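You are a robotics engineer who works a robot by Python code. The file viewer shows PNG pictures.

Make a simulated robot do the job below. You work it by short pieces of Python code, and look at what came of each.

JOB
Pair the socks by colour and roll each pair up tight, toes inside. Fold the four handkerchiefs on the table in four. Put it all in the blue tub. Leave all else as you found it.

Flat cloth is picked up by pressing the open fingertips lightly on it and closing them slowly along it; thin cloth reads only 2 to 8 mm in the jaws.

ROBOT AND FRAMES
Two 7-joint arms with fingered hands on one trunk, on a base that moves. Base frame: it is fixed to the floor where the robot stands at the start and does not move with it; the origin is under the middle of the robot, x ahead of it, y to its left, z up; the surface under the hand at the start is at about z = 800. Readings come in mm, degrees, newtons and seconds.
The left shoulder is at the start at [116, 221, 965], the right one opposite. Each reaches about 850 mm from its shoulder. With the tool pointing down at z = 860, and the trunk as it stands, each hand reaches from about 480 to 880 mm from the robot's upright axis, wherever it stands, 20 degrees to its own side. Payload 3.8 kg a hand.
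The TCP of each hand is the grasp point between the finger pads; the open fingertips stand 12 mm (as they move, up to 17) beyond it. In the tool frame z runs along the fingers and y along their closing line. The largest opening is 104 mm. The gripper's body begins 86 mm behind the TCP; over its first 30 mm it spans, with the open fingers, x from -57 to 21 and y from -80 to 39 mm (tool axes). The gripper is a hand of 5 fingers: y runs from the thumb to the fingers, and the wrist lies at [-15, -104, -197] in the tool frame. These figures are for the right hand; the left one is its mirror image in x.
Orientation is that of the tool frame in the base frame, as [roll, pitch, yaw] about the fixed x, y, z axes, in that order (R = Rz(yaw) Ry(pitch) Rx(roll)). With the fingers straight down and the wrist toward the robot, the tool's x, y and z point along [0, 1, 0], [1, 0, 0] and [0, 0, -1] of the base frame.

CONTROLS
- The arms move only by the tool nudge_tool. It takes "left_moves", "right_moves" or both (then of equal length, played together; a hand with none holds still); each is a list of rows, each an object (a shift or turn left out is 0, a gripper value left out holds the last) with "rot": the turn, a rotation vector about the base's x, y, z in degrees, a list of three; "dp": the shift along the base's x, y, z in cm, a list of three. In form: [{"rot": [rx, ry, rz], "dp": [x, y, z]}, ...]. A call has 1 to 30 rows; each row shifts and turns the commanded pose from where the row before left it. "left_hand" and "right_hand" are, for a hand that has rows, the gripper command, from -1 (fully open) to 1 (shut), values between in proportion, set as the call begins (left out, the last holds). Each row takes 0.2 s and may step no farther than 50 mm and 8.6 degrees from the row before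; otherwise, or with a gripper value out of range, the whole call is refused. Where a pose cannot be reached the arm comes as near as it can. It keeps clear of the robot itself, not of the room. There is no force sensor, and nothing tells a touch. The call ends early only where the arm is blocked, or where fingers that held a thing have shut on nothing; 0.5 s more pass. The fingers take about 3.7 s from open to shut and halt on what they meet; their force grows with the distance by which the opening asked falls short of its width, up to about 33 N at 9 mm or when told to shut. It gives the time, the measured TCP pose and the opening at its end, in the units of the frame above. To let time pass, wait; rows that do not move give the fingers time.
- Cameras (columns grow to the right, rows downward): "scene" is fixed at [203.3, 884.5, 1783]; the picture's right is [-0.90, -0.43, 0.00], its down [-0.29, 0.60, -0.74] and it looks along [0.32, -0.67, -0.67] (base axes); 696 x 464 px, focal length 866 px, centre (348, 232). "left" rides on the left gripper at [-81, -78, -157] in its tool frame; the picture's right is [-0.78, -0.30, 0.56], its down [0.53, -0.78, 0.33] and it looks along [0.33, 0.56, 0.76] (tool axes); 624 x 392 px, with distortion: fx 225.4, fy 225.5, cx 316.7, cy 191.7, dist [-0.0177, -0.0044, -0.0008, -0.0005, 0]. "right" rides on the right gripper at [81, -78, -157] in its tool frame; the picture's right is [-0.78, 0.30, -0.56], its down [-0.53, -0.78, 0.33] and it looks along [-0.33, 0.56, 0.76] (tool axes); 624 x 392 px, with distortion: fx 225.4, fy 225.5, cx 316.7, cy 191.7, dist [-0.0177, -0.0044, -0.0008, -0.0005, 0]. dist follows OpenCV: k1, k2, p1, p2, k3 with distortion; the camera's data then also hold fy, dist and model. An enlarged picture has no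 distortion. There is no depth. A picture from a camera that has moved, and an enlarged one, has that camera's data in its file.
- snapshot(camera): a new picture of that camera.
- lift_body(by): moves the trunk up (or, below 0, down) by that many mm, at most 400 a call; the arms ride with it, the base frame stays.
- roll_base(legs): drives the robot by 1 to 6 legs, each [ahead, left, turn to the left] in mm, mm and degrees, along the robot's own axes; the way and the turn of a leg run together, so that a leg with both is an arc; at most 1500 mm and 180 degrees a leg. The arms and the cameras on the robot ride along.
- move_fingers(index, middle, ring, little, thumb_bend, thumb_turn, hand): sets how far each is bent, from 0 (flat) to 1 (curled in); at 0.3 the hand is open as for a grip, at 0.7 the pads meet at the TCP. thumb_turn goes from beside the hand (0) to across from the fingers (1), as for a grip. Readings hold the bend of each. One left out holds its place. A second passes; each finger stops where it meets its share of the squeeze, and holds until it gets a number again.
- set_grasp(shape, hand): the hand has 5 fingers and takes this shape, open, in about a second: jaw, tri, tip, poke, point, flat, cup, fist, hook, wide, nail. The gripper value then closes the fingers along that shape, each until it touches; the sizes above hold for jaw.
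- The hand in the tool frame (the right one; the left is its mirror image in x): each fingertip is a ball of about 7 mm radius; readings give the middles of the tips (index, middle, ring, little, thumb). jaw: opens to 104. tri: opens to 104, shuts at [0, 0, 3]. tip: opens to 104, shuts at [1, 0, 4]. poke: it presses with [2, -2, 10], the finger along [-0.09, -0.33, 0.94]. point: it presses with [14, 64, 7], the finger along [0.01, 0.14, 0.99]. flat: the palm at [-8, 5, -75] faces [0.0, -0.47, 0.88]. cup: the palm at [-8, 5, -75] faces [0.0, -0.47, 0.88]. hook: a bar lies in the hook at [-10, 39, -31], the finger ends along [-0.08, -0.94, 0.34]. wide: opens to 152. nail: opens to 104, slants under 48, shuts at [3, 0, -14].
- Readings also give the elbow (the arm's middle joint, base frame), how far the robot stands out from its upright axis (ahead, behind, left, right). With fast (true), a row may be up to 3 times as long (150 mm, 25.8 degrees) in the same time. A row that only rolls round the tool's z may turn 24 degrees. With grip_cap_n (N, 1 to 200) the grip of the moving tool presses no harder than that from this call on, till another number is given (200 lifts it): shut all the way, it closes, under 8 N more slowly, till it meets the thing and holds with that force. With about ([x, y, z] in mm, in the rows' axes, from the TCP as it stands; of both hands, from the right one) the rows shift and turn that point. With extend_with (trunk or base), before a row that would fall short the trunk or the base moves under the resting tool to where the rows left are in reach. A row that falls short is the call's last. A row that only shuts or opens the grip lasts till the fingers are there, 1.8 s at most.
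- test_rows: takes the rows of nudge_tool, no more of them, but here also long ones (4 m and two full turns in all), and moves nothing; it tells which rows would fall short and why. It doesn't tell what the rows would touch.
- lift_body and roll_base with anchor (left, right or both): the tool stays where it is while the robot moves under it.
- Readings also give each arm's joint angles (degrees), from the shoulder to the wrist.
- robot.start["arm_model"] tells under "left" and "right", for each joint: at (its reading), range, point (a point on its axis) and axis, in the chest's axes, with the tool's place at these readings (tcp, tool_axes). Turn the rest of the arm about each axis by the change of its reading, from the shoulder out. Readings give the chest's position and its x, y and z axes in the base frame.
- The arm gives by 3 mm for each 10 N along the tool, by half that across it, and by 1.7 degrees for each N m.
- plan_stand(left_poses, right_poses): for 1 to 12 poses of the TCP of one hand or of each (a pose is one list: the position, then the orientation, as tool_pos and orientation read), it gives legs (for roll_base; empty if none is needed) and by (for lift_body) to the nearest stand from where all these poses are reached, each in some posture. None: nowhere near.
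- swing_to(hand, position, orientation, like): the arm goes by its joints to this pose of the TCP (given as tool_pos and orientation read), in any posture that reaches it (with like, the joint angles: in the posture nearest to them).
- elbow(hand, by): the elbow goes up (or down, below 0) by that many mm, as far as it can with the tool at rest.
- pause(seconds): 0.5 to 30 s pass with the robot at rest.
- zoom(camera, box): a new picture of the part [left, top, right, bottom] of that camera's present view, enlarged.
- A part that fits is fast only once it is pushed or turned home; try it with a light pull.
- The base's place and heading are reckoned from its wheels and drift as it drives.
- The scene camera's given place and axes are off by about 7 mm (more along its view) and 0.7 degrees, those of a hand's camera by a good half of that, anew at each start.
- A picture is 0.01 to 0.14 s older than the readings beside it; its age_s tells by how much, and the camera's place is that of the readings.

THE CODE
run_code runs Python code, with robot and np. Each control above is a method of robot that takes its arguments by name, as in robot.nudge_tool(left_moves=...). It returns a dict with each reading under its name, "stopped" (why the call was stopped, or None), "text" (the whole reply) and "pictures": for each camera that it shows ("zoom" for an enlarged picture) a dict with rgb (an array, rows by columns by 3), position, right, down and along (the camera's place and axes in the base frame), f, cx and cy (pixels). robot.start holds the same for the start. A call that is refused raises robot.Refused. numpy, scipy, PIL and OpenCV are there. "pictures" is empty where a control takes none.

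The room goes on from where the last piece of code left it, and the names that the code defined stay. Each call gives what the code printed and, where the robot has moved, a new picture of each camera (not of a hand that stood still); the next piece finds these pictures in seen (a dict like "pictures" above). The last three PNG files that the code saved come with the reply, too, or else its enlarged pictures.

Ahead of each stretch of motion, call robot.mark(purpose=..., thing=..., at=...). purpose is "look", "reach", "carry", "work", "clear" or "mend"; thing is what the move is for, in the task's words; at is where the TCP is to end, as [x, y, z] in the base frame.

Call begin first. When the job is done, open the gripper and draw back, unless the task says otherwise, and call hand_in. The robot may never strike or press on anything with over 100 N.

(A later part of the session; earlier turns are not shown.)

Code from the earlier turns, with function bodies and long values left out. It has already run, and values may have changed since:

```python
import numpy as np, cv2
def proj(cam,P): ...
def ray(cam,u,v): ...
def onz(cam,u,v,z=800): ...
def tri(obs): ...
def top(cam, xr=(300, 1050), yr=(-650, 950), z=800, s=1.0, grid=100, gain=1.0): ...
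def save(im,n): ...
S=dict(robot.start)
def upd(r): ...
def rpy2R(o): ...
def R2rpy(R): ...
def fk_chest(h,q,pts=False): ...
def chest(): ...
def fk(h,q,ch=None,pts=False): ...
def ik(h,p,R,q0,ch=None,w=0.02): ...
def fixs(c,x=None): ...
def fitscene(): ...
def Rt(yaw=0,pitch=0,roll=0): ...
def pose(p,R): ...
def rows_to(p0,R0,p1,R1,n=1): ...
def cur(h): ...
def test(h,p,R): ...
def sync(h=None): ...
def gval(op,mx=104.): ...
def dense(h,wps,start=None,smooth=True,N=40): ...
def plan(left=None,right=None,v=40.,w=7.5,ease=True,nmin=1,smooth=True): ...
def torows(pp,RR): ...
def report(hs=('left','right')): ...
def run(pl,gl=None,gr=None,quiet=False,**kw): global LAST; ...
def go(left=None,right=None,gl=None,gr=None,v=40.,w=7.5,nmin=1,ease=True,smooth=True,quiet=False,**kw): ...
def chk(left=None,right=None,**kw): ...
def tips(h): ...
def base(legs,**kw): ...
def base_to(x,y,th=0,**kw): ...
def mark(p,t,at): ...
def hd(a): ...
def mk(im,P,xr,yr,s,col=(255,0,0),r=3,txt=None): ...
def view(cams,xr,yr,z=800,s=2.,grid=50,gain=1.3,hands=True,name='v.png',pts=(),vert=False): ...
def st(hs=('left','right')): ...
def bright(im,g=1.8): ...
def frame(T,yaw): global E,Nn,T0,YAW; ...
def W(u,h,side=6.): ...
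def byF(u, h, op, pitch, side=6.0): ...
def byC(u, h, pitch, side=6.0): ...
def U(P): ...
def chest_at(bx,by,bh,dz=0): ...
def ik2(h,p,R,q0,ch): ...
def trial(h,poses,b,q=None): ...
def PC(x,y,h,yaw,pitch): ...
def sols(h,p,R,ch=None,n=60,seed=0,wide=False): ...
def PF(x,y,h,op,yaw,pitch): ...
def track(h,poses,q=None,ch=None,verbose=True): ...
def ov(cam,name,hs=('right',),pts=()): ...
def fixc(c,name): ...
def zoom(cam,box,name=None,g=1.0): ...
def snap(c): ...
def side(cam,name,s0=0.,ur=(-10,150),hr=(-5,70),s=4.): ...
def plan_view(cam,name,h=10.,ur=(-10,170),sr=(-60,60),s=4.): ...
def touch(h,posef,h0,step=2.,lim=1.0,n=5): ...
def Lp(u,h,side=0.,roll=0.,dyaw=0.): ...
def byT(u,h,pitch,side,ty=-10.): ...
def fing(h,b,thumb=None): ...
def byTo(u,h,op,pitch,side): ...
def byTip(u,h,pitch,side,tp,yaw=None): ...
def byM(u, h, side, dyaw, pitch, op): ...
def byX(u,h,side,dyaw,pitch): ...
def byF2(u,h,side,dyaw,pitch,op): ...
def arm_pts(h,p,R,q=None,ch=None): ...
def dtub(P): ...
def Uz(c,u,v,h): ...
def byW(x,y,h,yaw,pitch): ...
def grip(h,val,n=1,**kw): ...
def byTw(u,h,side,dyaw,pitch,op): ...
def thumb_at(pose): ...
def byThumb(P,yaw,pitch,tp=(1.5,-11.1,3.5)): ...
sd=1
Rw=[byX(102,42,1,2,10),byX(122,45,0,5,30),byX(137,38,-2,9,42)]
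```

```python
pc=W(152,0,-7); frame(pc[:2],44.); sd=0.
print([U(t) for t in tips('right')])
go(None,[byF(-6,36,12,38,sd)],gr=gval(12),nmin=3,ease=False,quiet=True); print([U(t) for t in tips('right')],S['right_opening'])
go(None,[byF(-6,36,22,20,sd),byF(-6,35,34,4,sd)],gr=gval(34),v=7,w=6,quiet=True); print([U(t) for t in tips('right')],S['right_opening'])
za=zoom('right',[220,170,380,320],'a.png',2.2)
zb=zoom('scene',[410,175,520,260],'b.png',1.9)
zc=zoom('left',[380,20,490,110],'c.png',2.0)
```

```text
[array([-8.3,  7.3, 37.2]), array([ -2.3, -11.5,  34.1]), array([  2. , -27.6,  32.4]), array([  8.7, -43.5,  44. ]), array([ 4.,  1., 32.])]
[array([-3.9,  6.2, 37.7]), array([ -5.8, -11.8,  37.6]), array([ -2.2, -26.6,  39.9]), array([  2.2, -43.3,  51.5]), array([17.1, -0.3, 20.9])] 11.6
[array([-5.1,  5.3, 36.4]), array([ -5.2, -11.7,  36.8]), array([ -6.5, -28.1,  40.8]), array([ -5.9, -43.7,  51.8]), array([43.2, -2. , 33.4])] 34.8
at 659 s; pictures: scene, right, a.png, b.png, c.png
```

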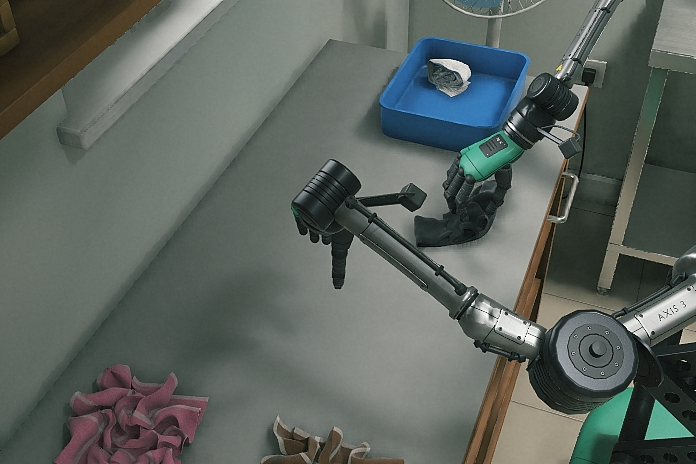

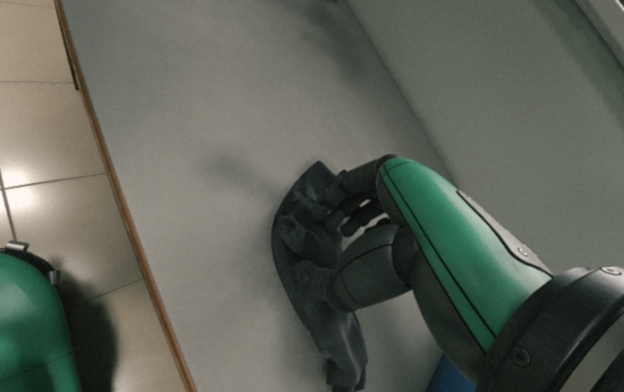

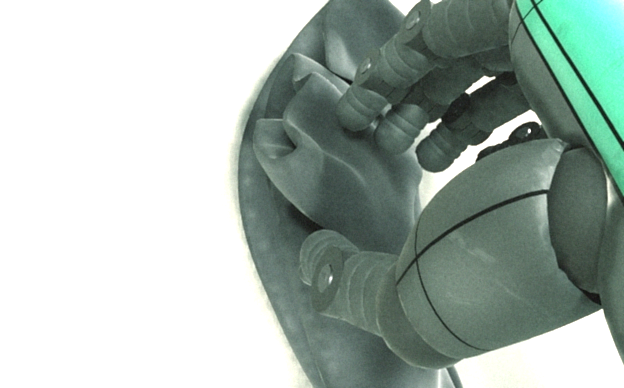

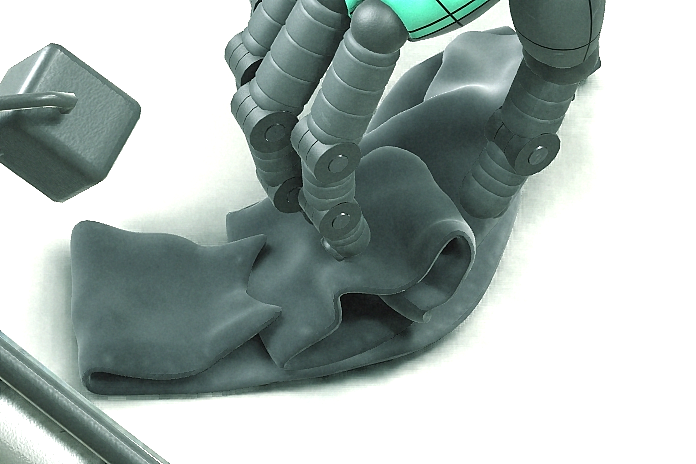

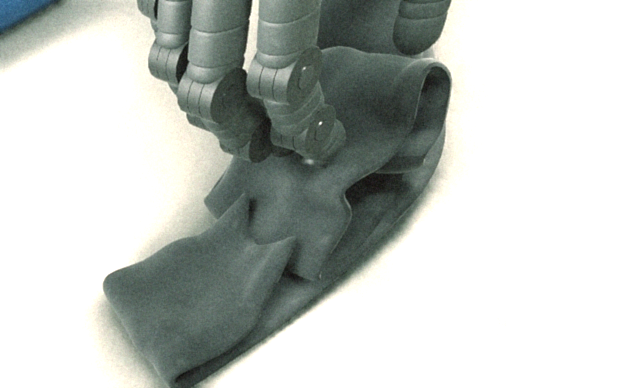

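```python
frame([652,-118],27.)
print([U(t) for t in tips('right')])
za=zoom('right',[240,140,380,300])
i1=plan_view(za,None,h=15,ur=(40,230),sr=(-100,60)); i2=plan_view(zb,None,h=15,ur=(40,230),sr=(-100,60))
save(bright(np.concatenate([i1,i2],1),1.7),'a.png')
save(bright(za['rgb'],2.2),'b.png')
```

```text
[array([148.7,  -0.5,  36.4]), array([143.6, -16.7,  36.8]), array([137.5, -32. ,  40.8]), array([133.5, -47.1,  51.8]), array([192.8, -21.5,  33.4])]
at 659 s; pictures: a.png, b.png
```

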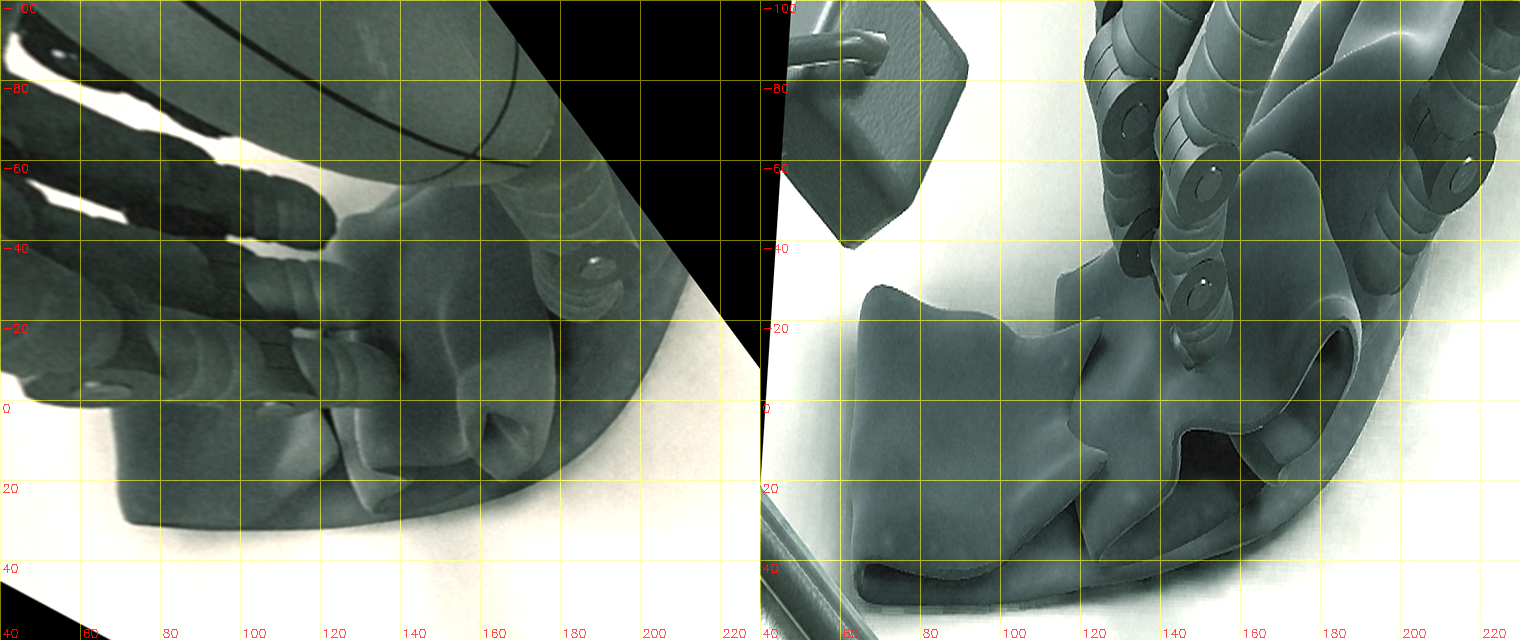

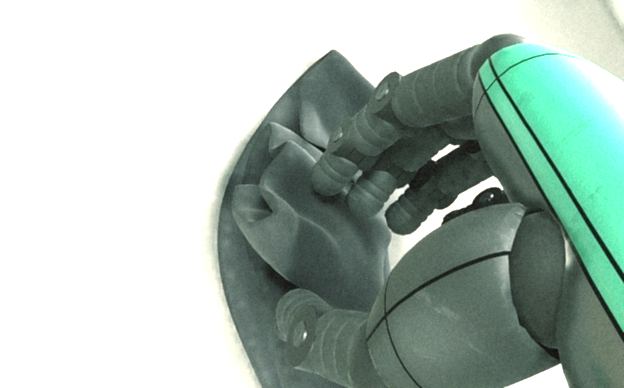

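```python
frame(W(95,0,-3)[:2],34.); sd=2.   # u=0 at the fingers' spot on A's flap
mark('mend','black pair: nest the two toes',byF(0,12,62,-6,sd)[0])
go(None,[byF(42,50,48,0,0),byF(6,46,62,-6,sd)],gr=gval(62),v=14,quiet=True)
go(None,[byF(0,12,62,-6.5,sd)],v=12,quiet=True); print([U(t) for t in tips('right')],S['right_opening'])
zb0=zoom('scene',[410,175,520,260],'a.png',1.9)
go(None,[byF(2,12,42,-9.5,sd)],gr=gval(44),nmin=4,ease=False,quiet=True); print([U(t) for t in tips('right')],S['right_opening'])
zb=zoom('scene',[410,175,520,260],'b.png',1.9)
zc=zoom('left',[370,20,490,115],'c.png',2.0)
```

```text
[array([ 1.9,  8.4, 14.4]), array([ 1. , -9.6, 14.1]), array([  1.6, -24.5,  17.7]), array([ -2.9, -41.4,  30. ]), array([78.1,  2.2, 23.3])] 60.2
[array([ 1.5,  6.7, 12.9]), array([ 1.3, -9.4, 12.4]), array([  0.3, -25.7,  16.7]), array([ -3.2, -41.8,  28.3]), array([60.2,  1.7, 24.2])] 43.4
at 663 s; pictures: scene, right, a.png, b.png, c.png
```

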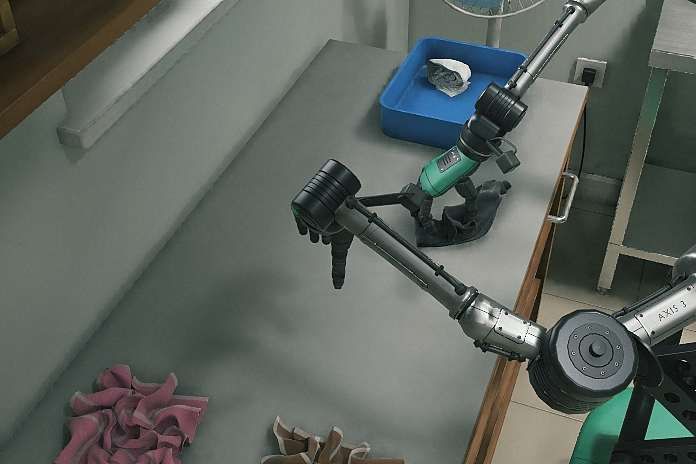

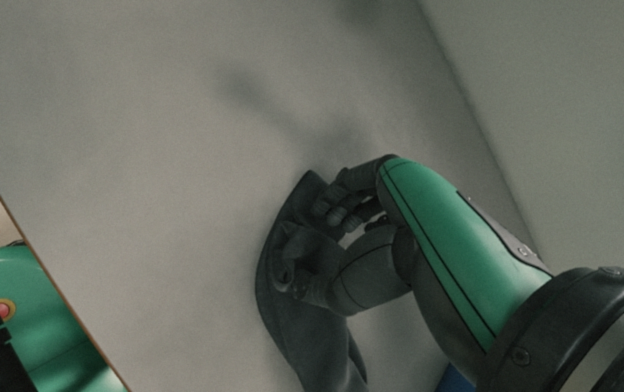

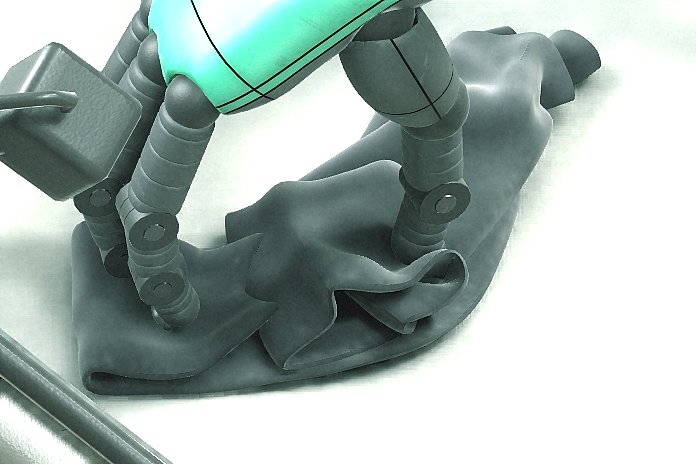

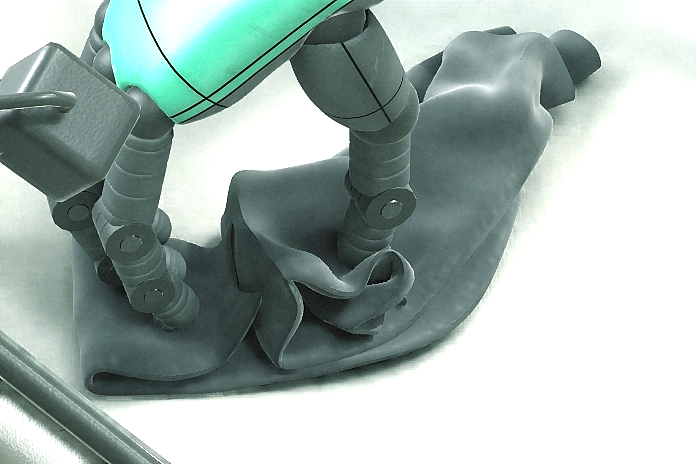

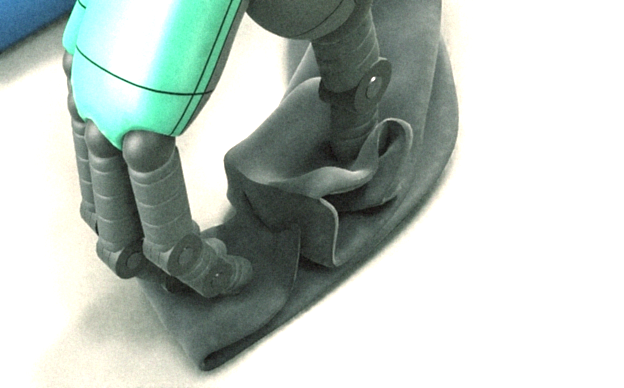

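```python
go(None,[byF(1,12,44,-3.5,sd)],quiet=True); print([U(t) for t in tips('right')],S['right_opening'])
mark('mend',"black pair: take sock A's toe over the core",byF(-18,9,16,0,sd)[0])
go(None,[byF(0,32,44,-14,sd),byF(-18,46,18,-4,sd)],gr=gval(18),v=9,nmin=6,quiet=True); print([U(t) for t in tips('right')],S['right_opening'])
za=zoom('right',[220,170,380,320],'a.png',2.2)
zb=zoom('scene',[400,175,510,260],'b.png',1.9)
zc=zoom('left',[370,20,490,115],'c.png',2.0)
```

```text
[array([ 2. ,  7.4, 13.8]), array([ 2.3, -9.4, 13.4]), array([  1.8, -25.7,  17.8]), array([ -0.5, -41.9,  29.6]), array([61.2,  1. , 19.2])] 44.9
[array([-9. ,  8.3, 48. ]), array([-11.8,  -8.4,  47.7]), array([ -5.9, -24.5,  51.2]), array([ -9.1, -40.8,  63.8]), array([11.5,  2.6, 51.2])] 8.8
at 666 s; pictures: scene, right, a.png, b.png, c.png
```

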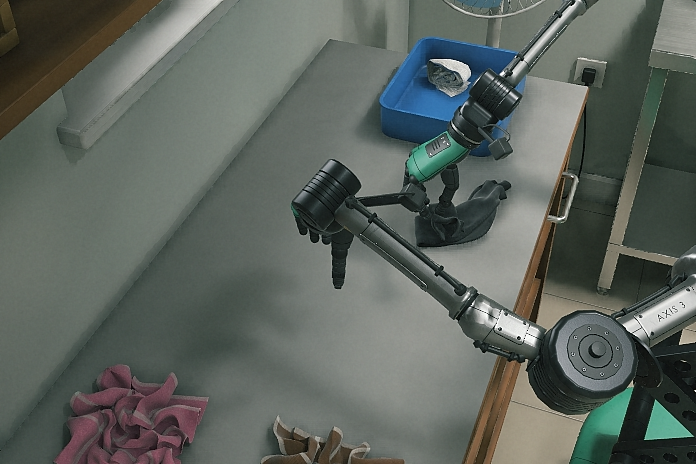

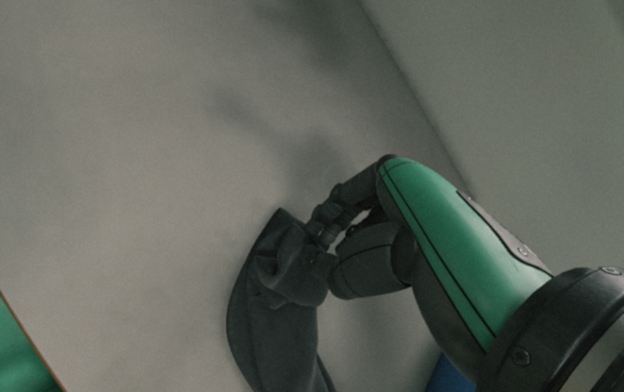

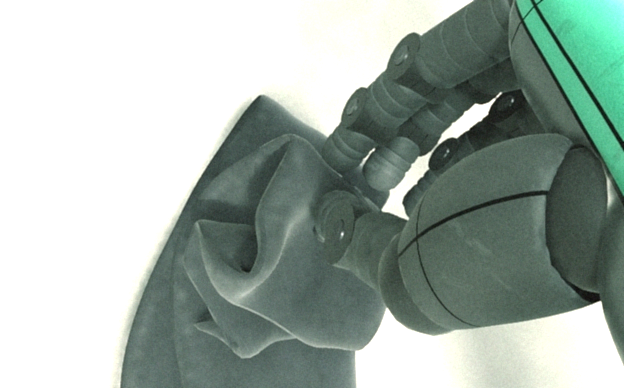

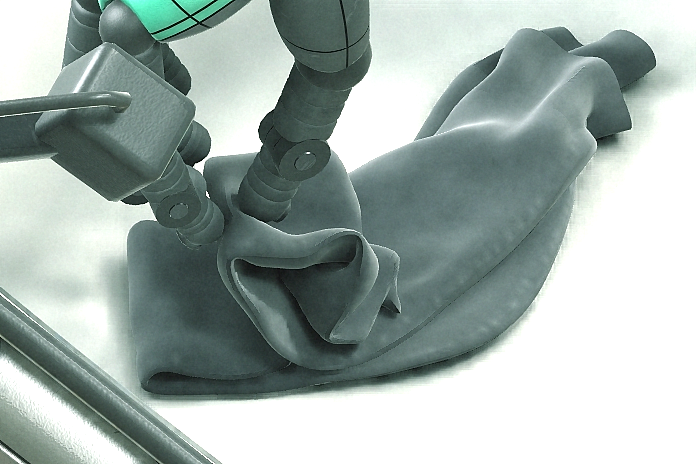

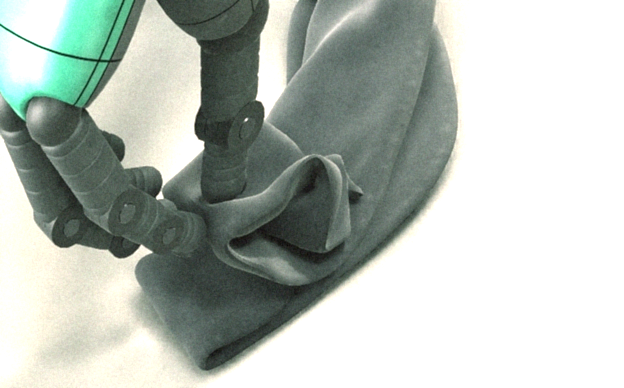

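```python
mark('mend',"black pair: set sock B's core down",byC(36,30,10,sd)[0])
go(None,[byC(20,44,4,sd),byC(35,31,10,sd)],v=9,quiet=True); print([U(t) for t in tips('right')],S['right_opening'])
zb0=zoom('scene',[400,175,510,260],'a.png',1.9)
grip('right',gval(26))
go(None,[byC(33,62,4,sd),byF(-14,62,24,0,sd)],v=14,quiet=True); print([U(t) for t in tips('right')],S['right_opening'])
zb=zoom('scene',[400,175,510,260],'b.png',1.9)
zc=zoom('left',[370,20,490,115],'c.png',2.0)
```

```text
[array([20.2,  7.8, 35.6]), array([19.6, -9.4, 35.2]), array([ 19.6, -25.7,  38.9]), array([ 19.7, -40.6,  51.8]), array([52.3,  1.8, 31.2])] 17.4
right opening 24.6 [0.6, 0.6, 0.6, 0.6, 0.61, 1.0]
[array([-15.1,   7.8,  63.4]), array([-14.8,  -8.7,  64. ]), array([-15.3, -24.9,  67.3]), array([-16.1, -41.1,  79.6]), array([26.8,  1.5, 64.6])] 24.8
at 670 s; pictures: scene, right, a.png, b.png, c.png
```

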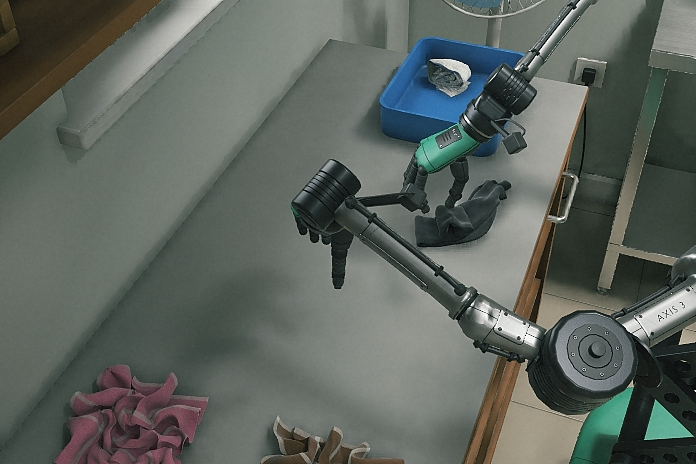

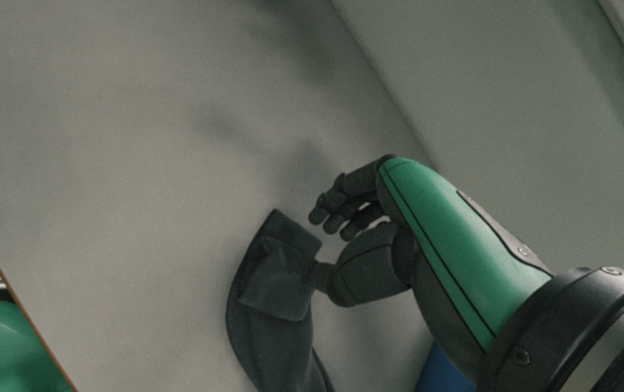

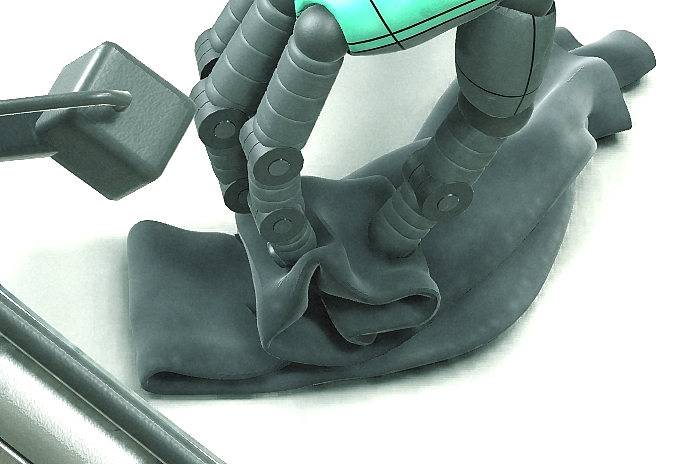

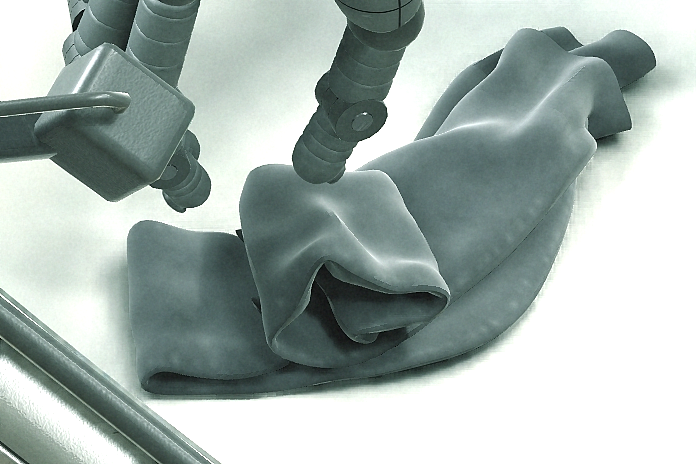

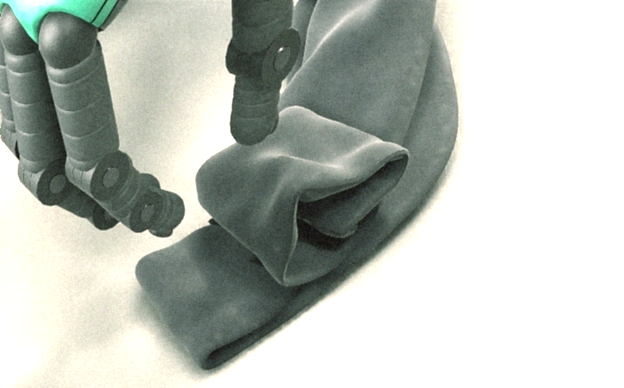

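```python
za=zoom('right',[220,190,340,330],'a.png',2.2)
frame([652,-118],27.)
i1=plan_view(za,None,h=10,ur=(40,210),sr=(-80,60)); i2=plan_view(zb,None,h=10,ur=(40,210),sr=(-80,60))
save(bright(np.concatenate([i1,i2],1),1.7),'b.png')
```

```text
at 670 s; pictures: a.png, b.png
```

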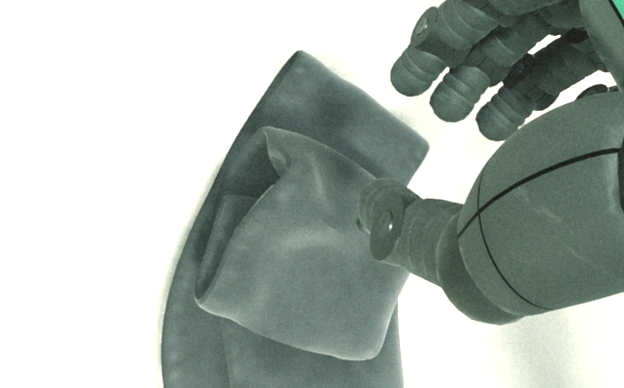

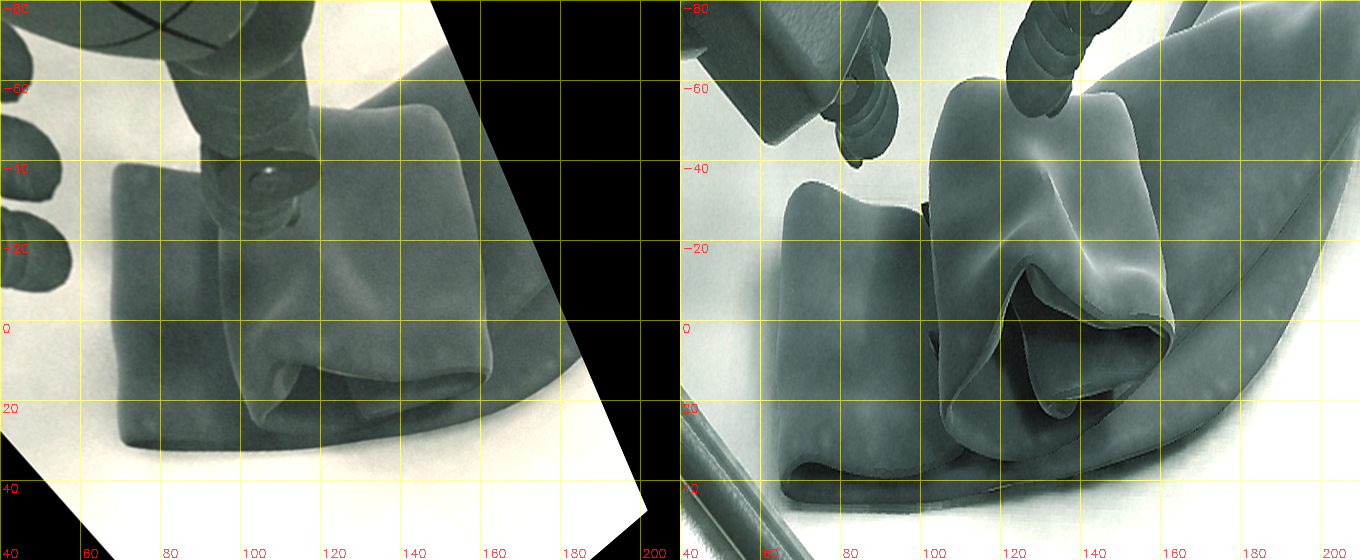

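```python
sd=2
mark('mend',"black pair: free sock A's toe",byF(60,11,70,-29,sd)[0])
go(None,[byF(84,44,66,-26,sd)],gr=gval(70),v=8,w=5,nmin=7,quiet=True)
go(None,[byF(90,10.5,70,-29,sd)],v=10,quiet=True); print([U(t) for t in tips('right')],S['right_opening'])
go(None,[byF(61,10.5,70,-29,sd)],v=8,quiet=True); print([U(t) for t in tips('right')],S['right_opening'])
za=zoom('right',[220,170,380,320],'a.png',2.2)
zb=zoom('scene',[390,175,500,260],'b.png',1.9)
zc=zoom('left',[360,30,480,125],'c.png',2.0)
```

```text
[array([90.4,  8. , 12.5]), array([ 90.7, -10. ,  12.4]), array([ 89.1, -25.5,  15. ]), array([ 82.3, -40.5,  26.8]), array([164.2,   2.4,  54. ])] 70.0
[array([62.4,  7.8, 12.7]), array([ 61.6, -10. ,  12.5]), array([ 59.9, -25.5,  15. ]), array([ 53.1, -40.5,  26.8]), array([135. ,   2.4,  54.1])] 69.8
at 675 s; pictures: scene, right, a.png, b.png, c.png
```

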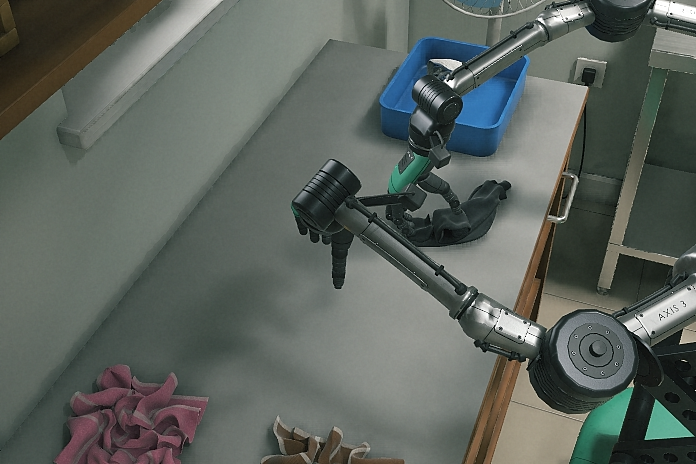

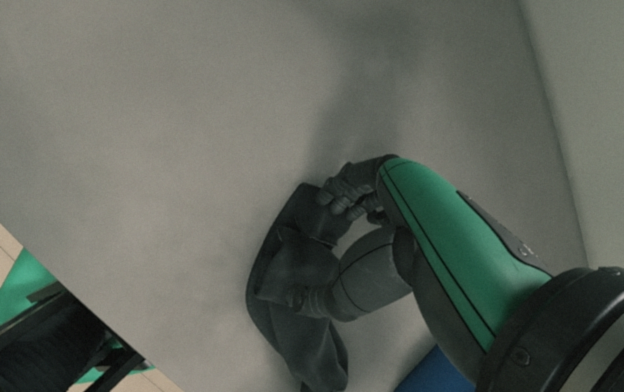

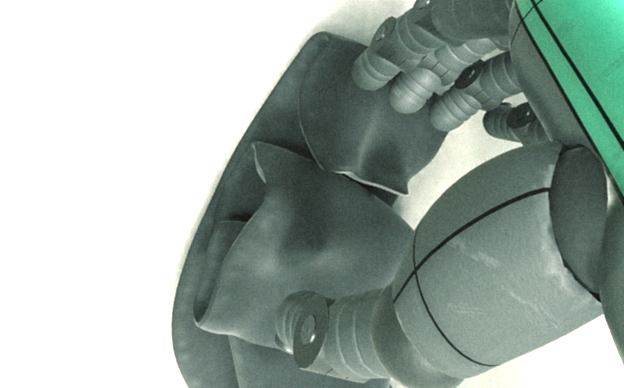

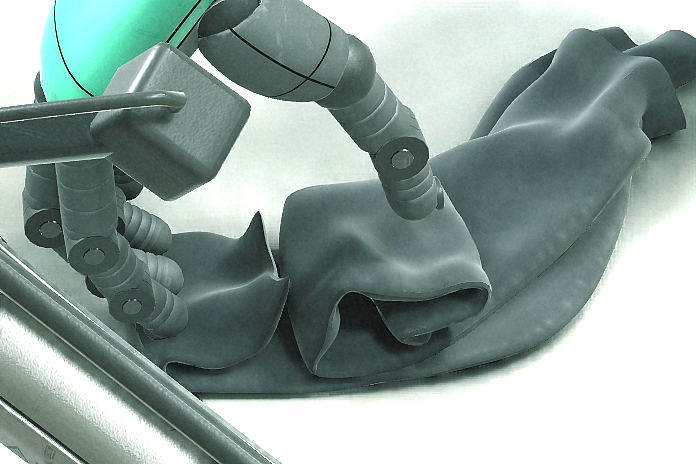

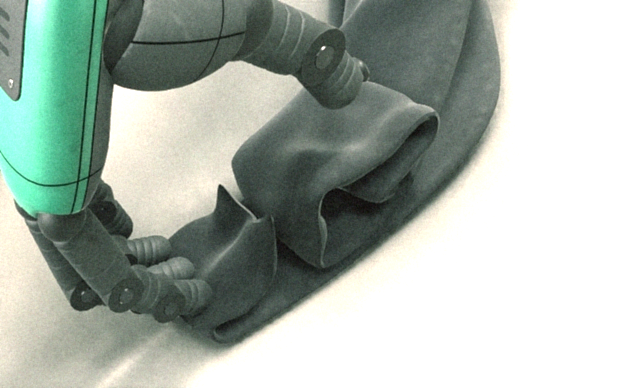

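```python
go(None,[byF(50,10.5,70,-29,sd)],v=6,quiet=True)
go(None,[byF(50,48,70,-24,sd)],v=16,quiet=True)
mark('mend',"black pair: take sock A's toe over the core",byF(58,11,22,0,0)[0])
go(None,[byF(57,50,23,-4,0)],gr=gval(23),nmin=9,ease=False,quiet=True); print([U(t) for t in tips('right')],S['right_opening'])
za=zoom('right',[220,170,380,320],'a.png',2.2)
zb=zoom('scene',[390,175,500,260],'b.png',1.9)
i1=plan_view(za,None,h=12,ur=(30,170),sr=(-60,50)); i2=plan_view(zb,None,h=12,ur=(30,170),sr=(-60,50))
save(bright(np.concatenate([i1,i2],1),1.7),'c.png')
```

```text
[array([58.4,  6.8, 51.4]), array([58.6, -9.9, 51.6]), array([ 57.8, -27.1,  54.2]), array([ 55.5, -43.1,  67. ]), array([95.1,  1.1, 55. ])] 22.1
at 679 s; pictures: scene, right, a.png, b.png, c.png
```

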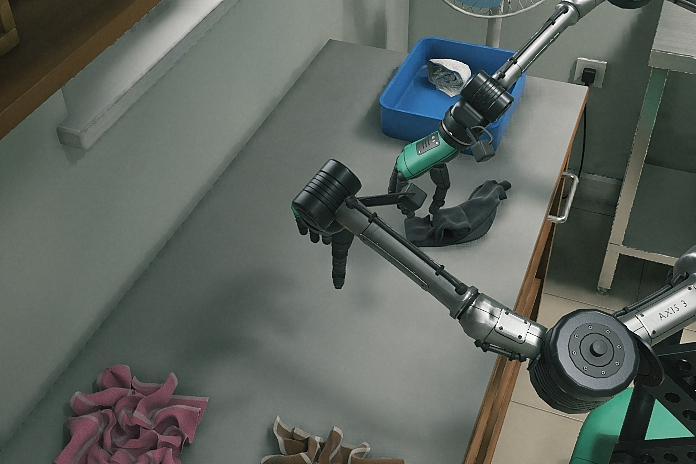

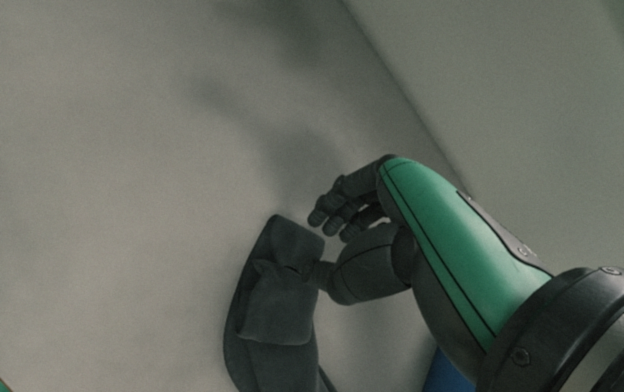

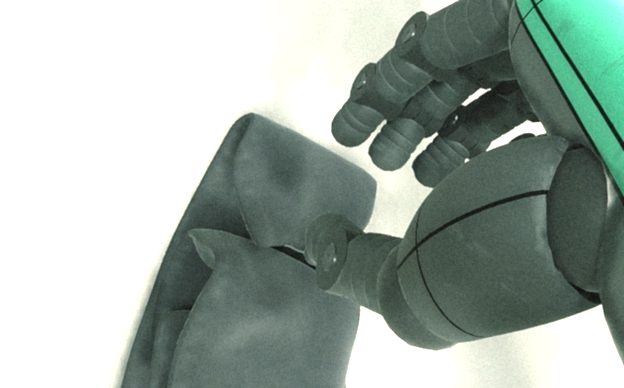

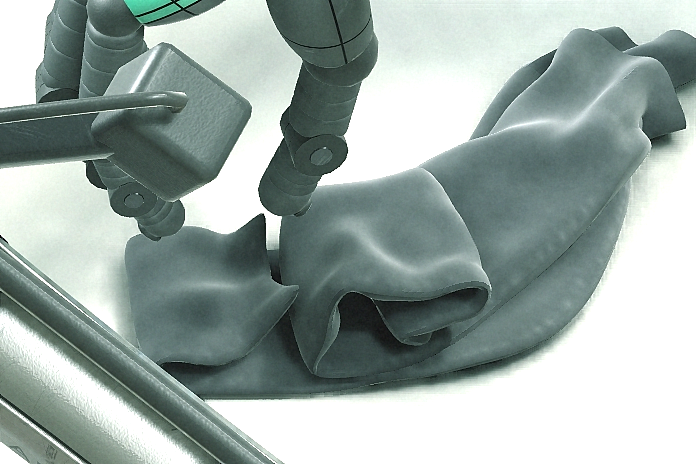

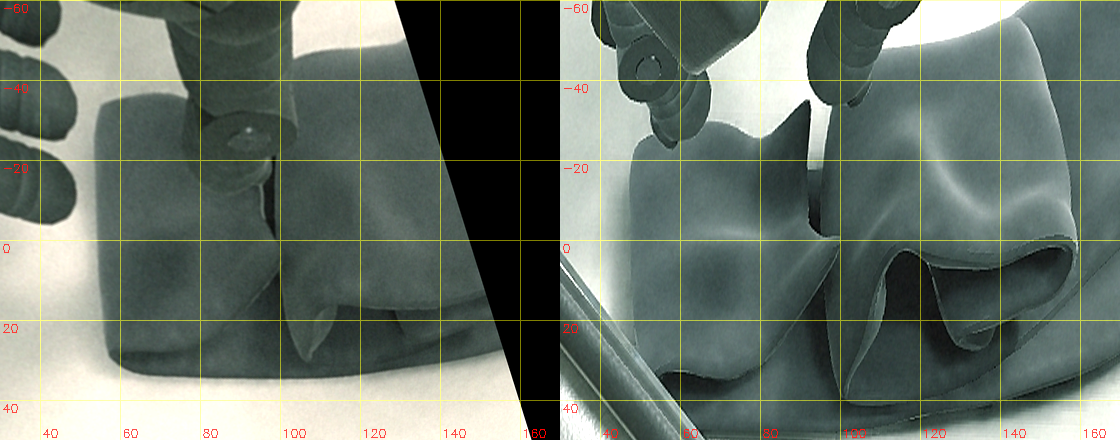

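```python
sd=-8
go(None,[byF(60,30,28,-26,sd),byF(60,10,28,-34,sd)],gr=gval(28),v=10,w=7,quiet=True)
go(None,[byF(51,10,28,-34,sd)],v=6,quiet=True); print([U(t) for t in tips('right')],S['right_opening'])
zb0=zoom('scene',[390,175,500,260],'a.png',1.9)
go(None,[byF(51,10,28,-3,sd)],w=7,quiet=True); print([U(t) for t in tips('right')],S['right_opening'])
zb=zoom('scene',[390,175,500,260],'b.png',1.9)
zc=zoom('left',[360,30,480,125],'c.png',2.0)
```

```text
[array([52.2, -1.7, 11.1]), array([ 52. , -18.2,  11.2]), array([ 49.7, -36.1,  14.1]), array([ 40.5, -50.3,  22.9]), array([87.2, -7.5, 36. ])] 27.1
[array([51.8, -1.5, 11.9]), array([ 51.8, -18. ,  12.2]), array([ 51.3, -35.9,  15.9]), array([ 48. , -50.1,  28.2]), array([94.7, -7.2, 15.3])] 27.1
at 684 s; pictures: scene, right, a.png, b.png, c.png
```

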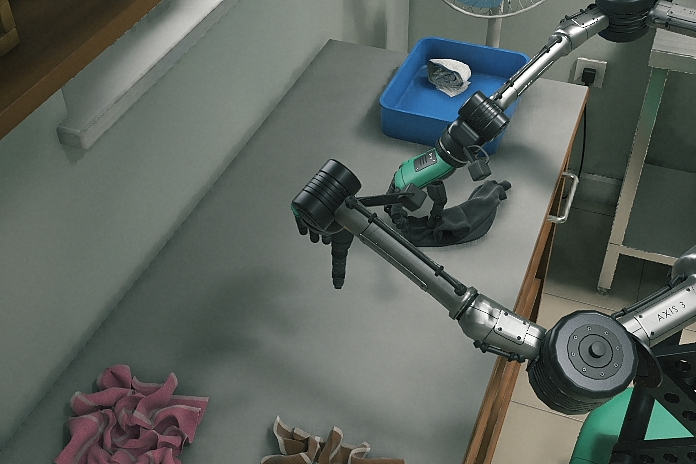

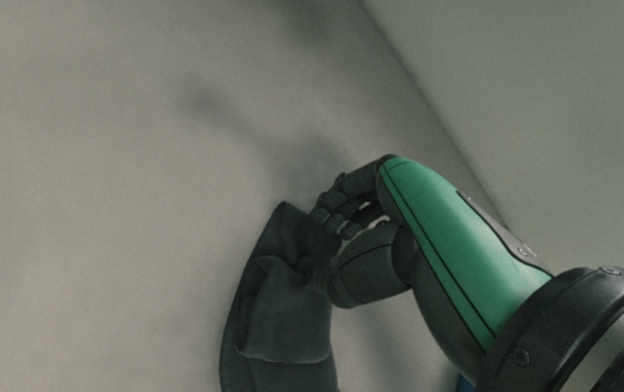

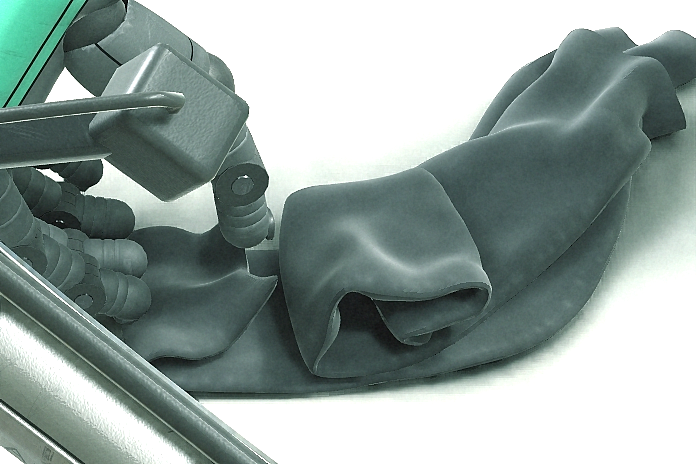

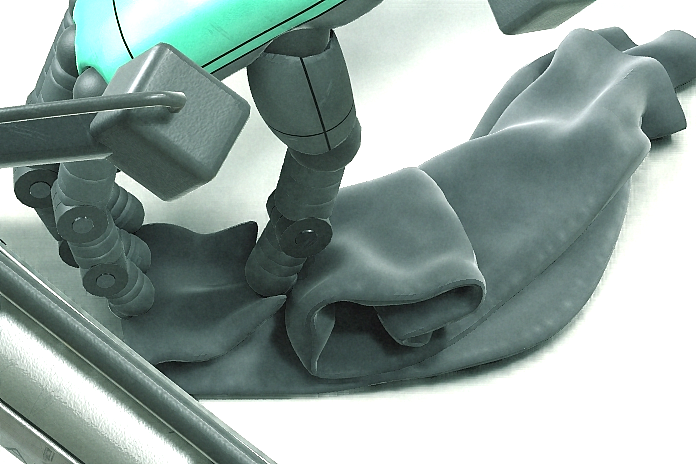

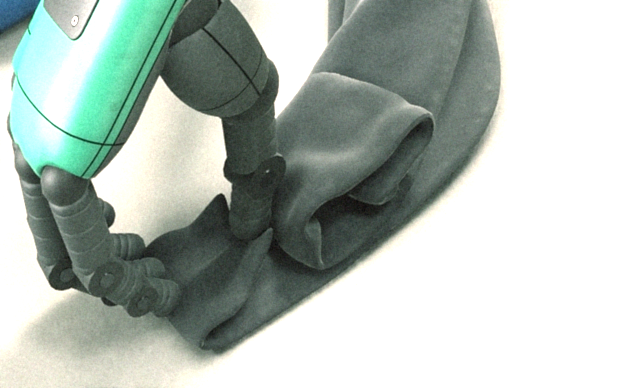

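```python
go(None,[byF(51,10.5,35,-1,sd)],gr=gval(35),nmin=2,ease=False,quiet=True); print([U(t) for t in tips('right')],S['right_opening'])
zb0=zoom('scene',[390,175,500,260],'a.png',1.9)
go(None,[byF(52,11,14,-1,sd)],gr=gval(16),nmin=4,ease=False,quiet=True); print([U(t) for t in tips('right')],S['right_opening'])
zb=zoom('scene',[390,175,500,260],'b.png',1.9)
zc=zoom('left',[360,30,480,125],'c.png',2.0)
```

```text
[array([50.8, -2.3, 12.1]), array([ 50.4, -20.1,  11.7]), array([ 51. , -35.8,  15.3]), array([ 48.6, -51.6,  27.6]), array([100.6,  -8.7,  13.2])] 34.2
[array([55.5, -1.6, 14.3]), array([ 55.7, -19.4,  15.3]), array([ 55.6, -36.1,  16.3]), array([ 53.5, -51.2,  28.1]), array([67.7, -7.9, 19. ])] 13.7
at 686 s; pictures: scene, right, a.png, b.png, c.png
```

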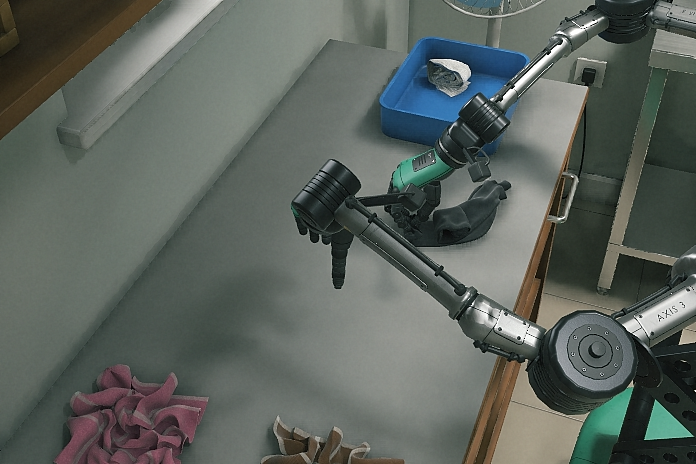

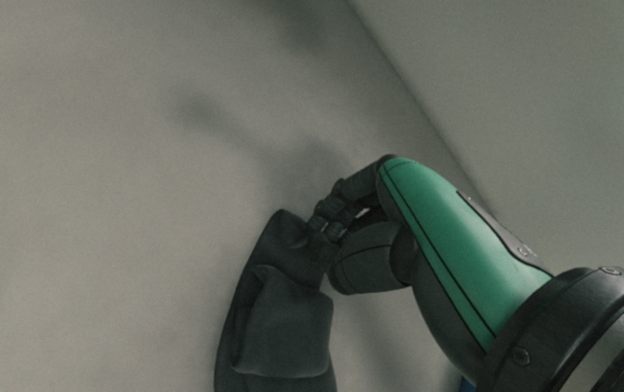

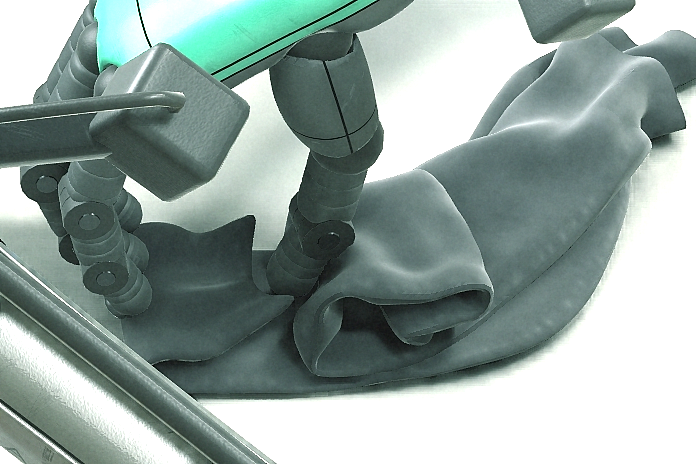

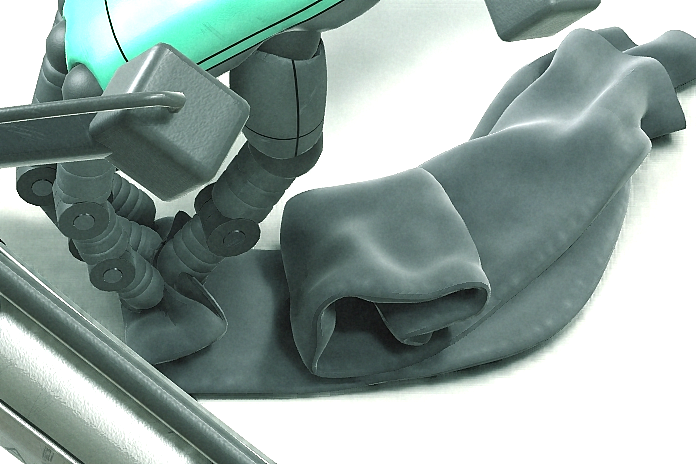

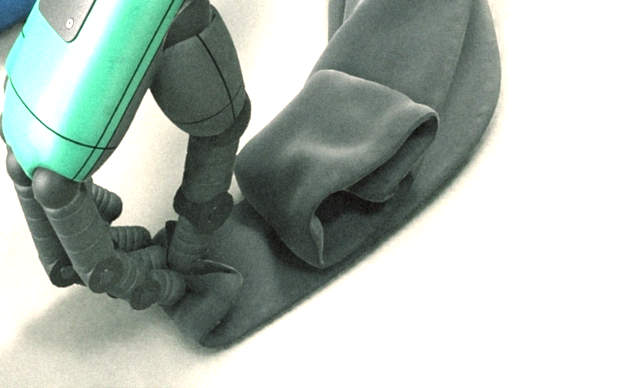

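```python
grip('right',1)
mark('work',"black pair: wrap sock A's toe over the core",byC(150,50,25,sd)[0])
go(None,[byC(62,36,0,sd),byC(84,62,8,sd),byC(120,66,18,sd-2)],v=13,w=6,quiet=True); print([U(t) for t in tips('right')],S['right_opening'])
za=zoom('right',[220,170,380,320],'a.png',2.2)
zb=zoom('scene',[400,160,520,255],'b.png',1.9)
zc=zoom('left',[370,10,490,110],'c.png',2.0)
```

```text
right opening 6.7 [0.68, 0.69, 0.7, 0.7, 0.7, 1.0]
[array([111.5,  -3.7,  69.4]), array([113.3, -18.7,  70.1]), array([121.1, -38.4,  72.3]), array([121.3, -52.9,  85.1]), array([117.9,  -7.3,  74.7])] 0.8
at 689 s; pictures: scene, right, a.png, b.png, c.png
```

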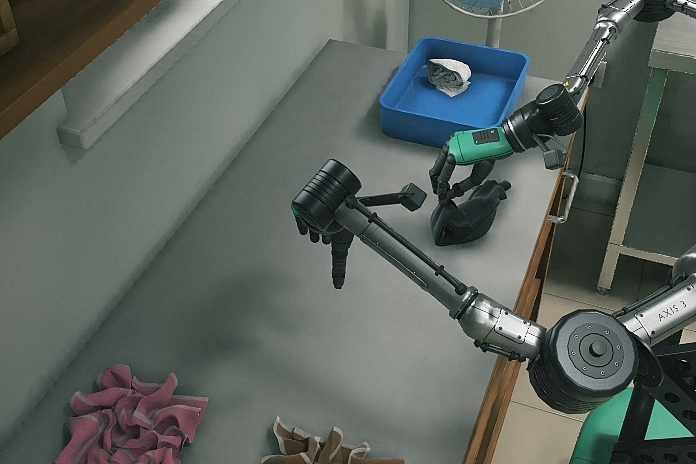

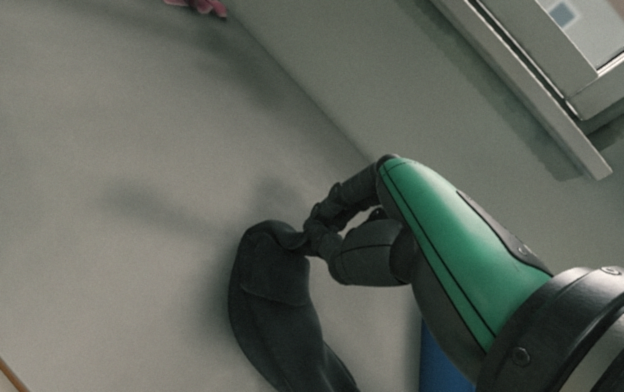

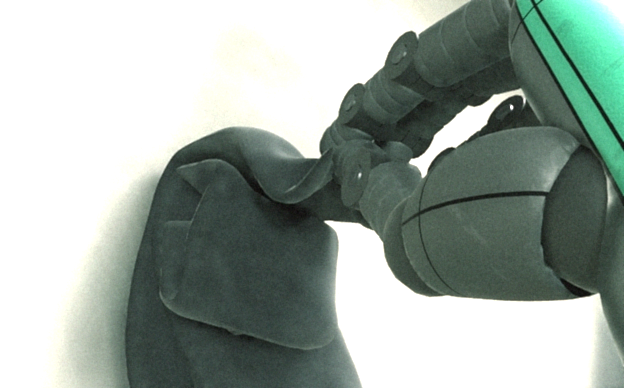

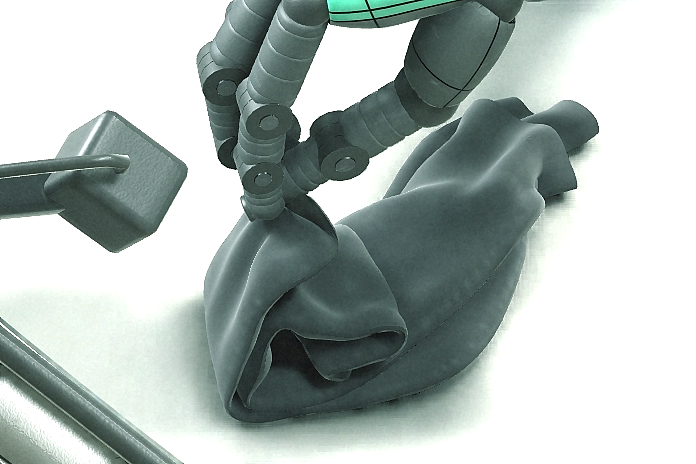

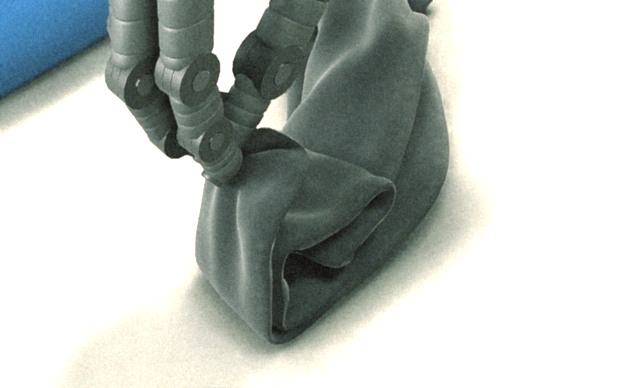

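```python
go(None,[byX(146,58,-12,4,28),byX(168,40,-16,8,38)],v=9,w=6,quiet=True); print([U(t) for t in tips('right')],S['right_opening'])
za=zoom('right',[220,170,380,320],'a.png',2.2)
zb=zoom('scene',[410,165,530,260],'b.png',1.9)
zc=zoom('left',[380,10,500,110],'c.png',2.0)
```

```text
[array([161.2,  -8.9,  46.1]), array([161.1, -24.1,  46.1]), array([166.4, -44.7,  45.4]), array([169. , -59.8,  57.3]), array([168.4, -13.7,  48.9])] 0.8
at 691 s; pictures: scene, right, a.png, b.png, c.png
```

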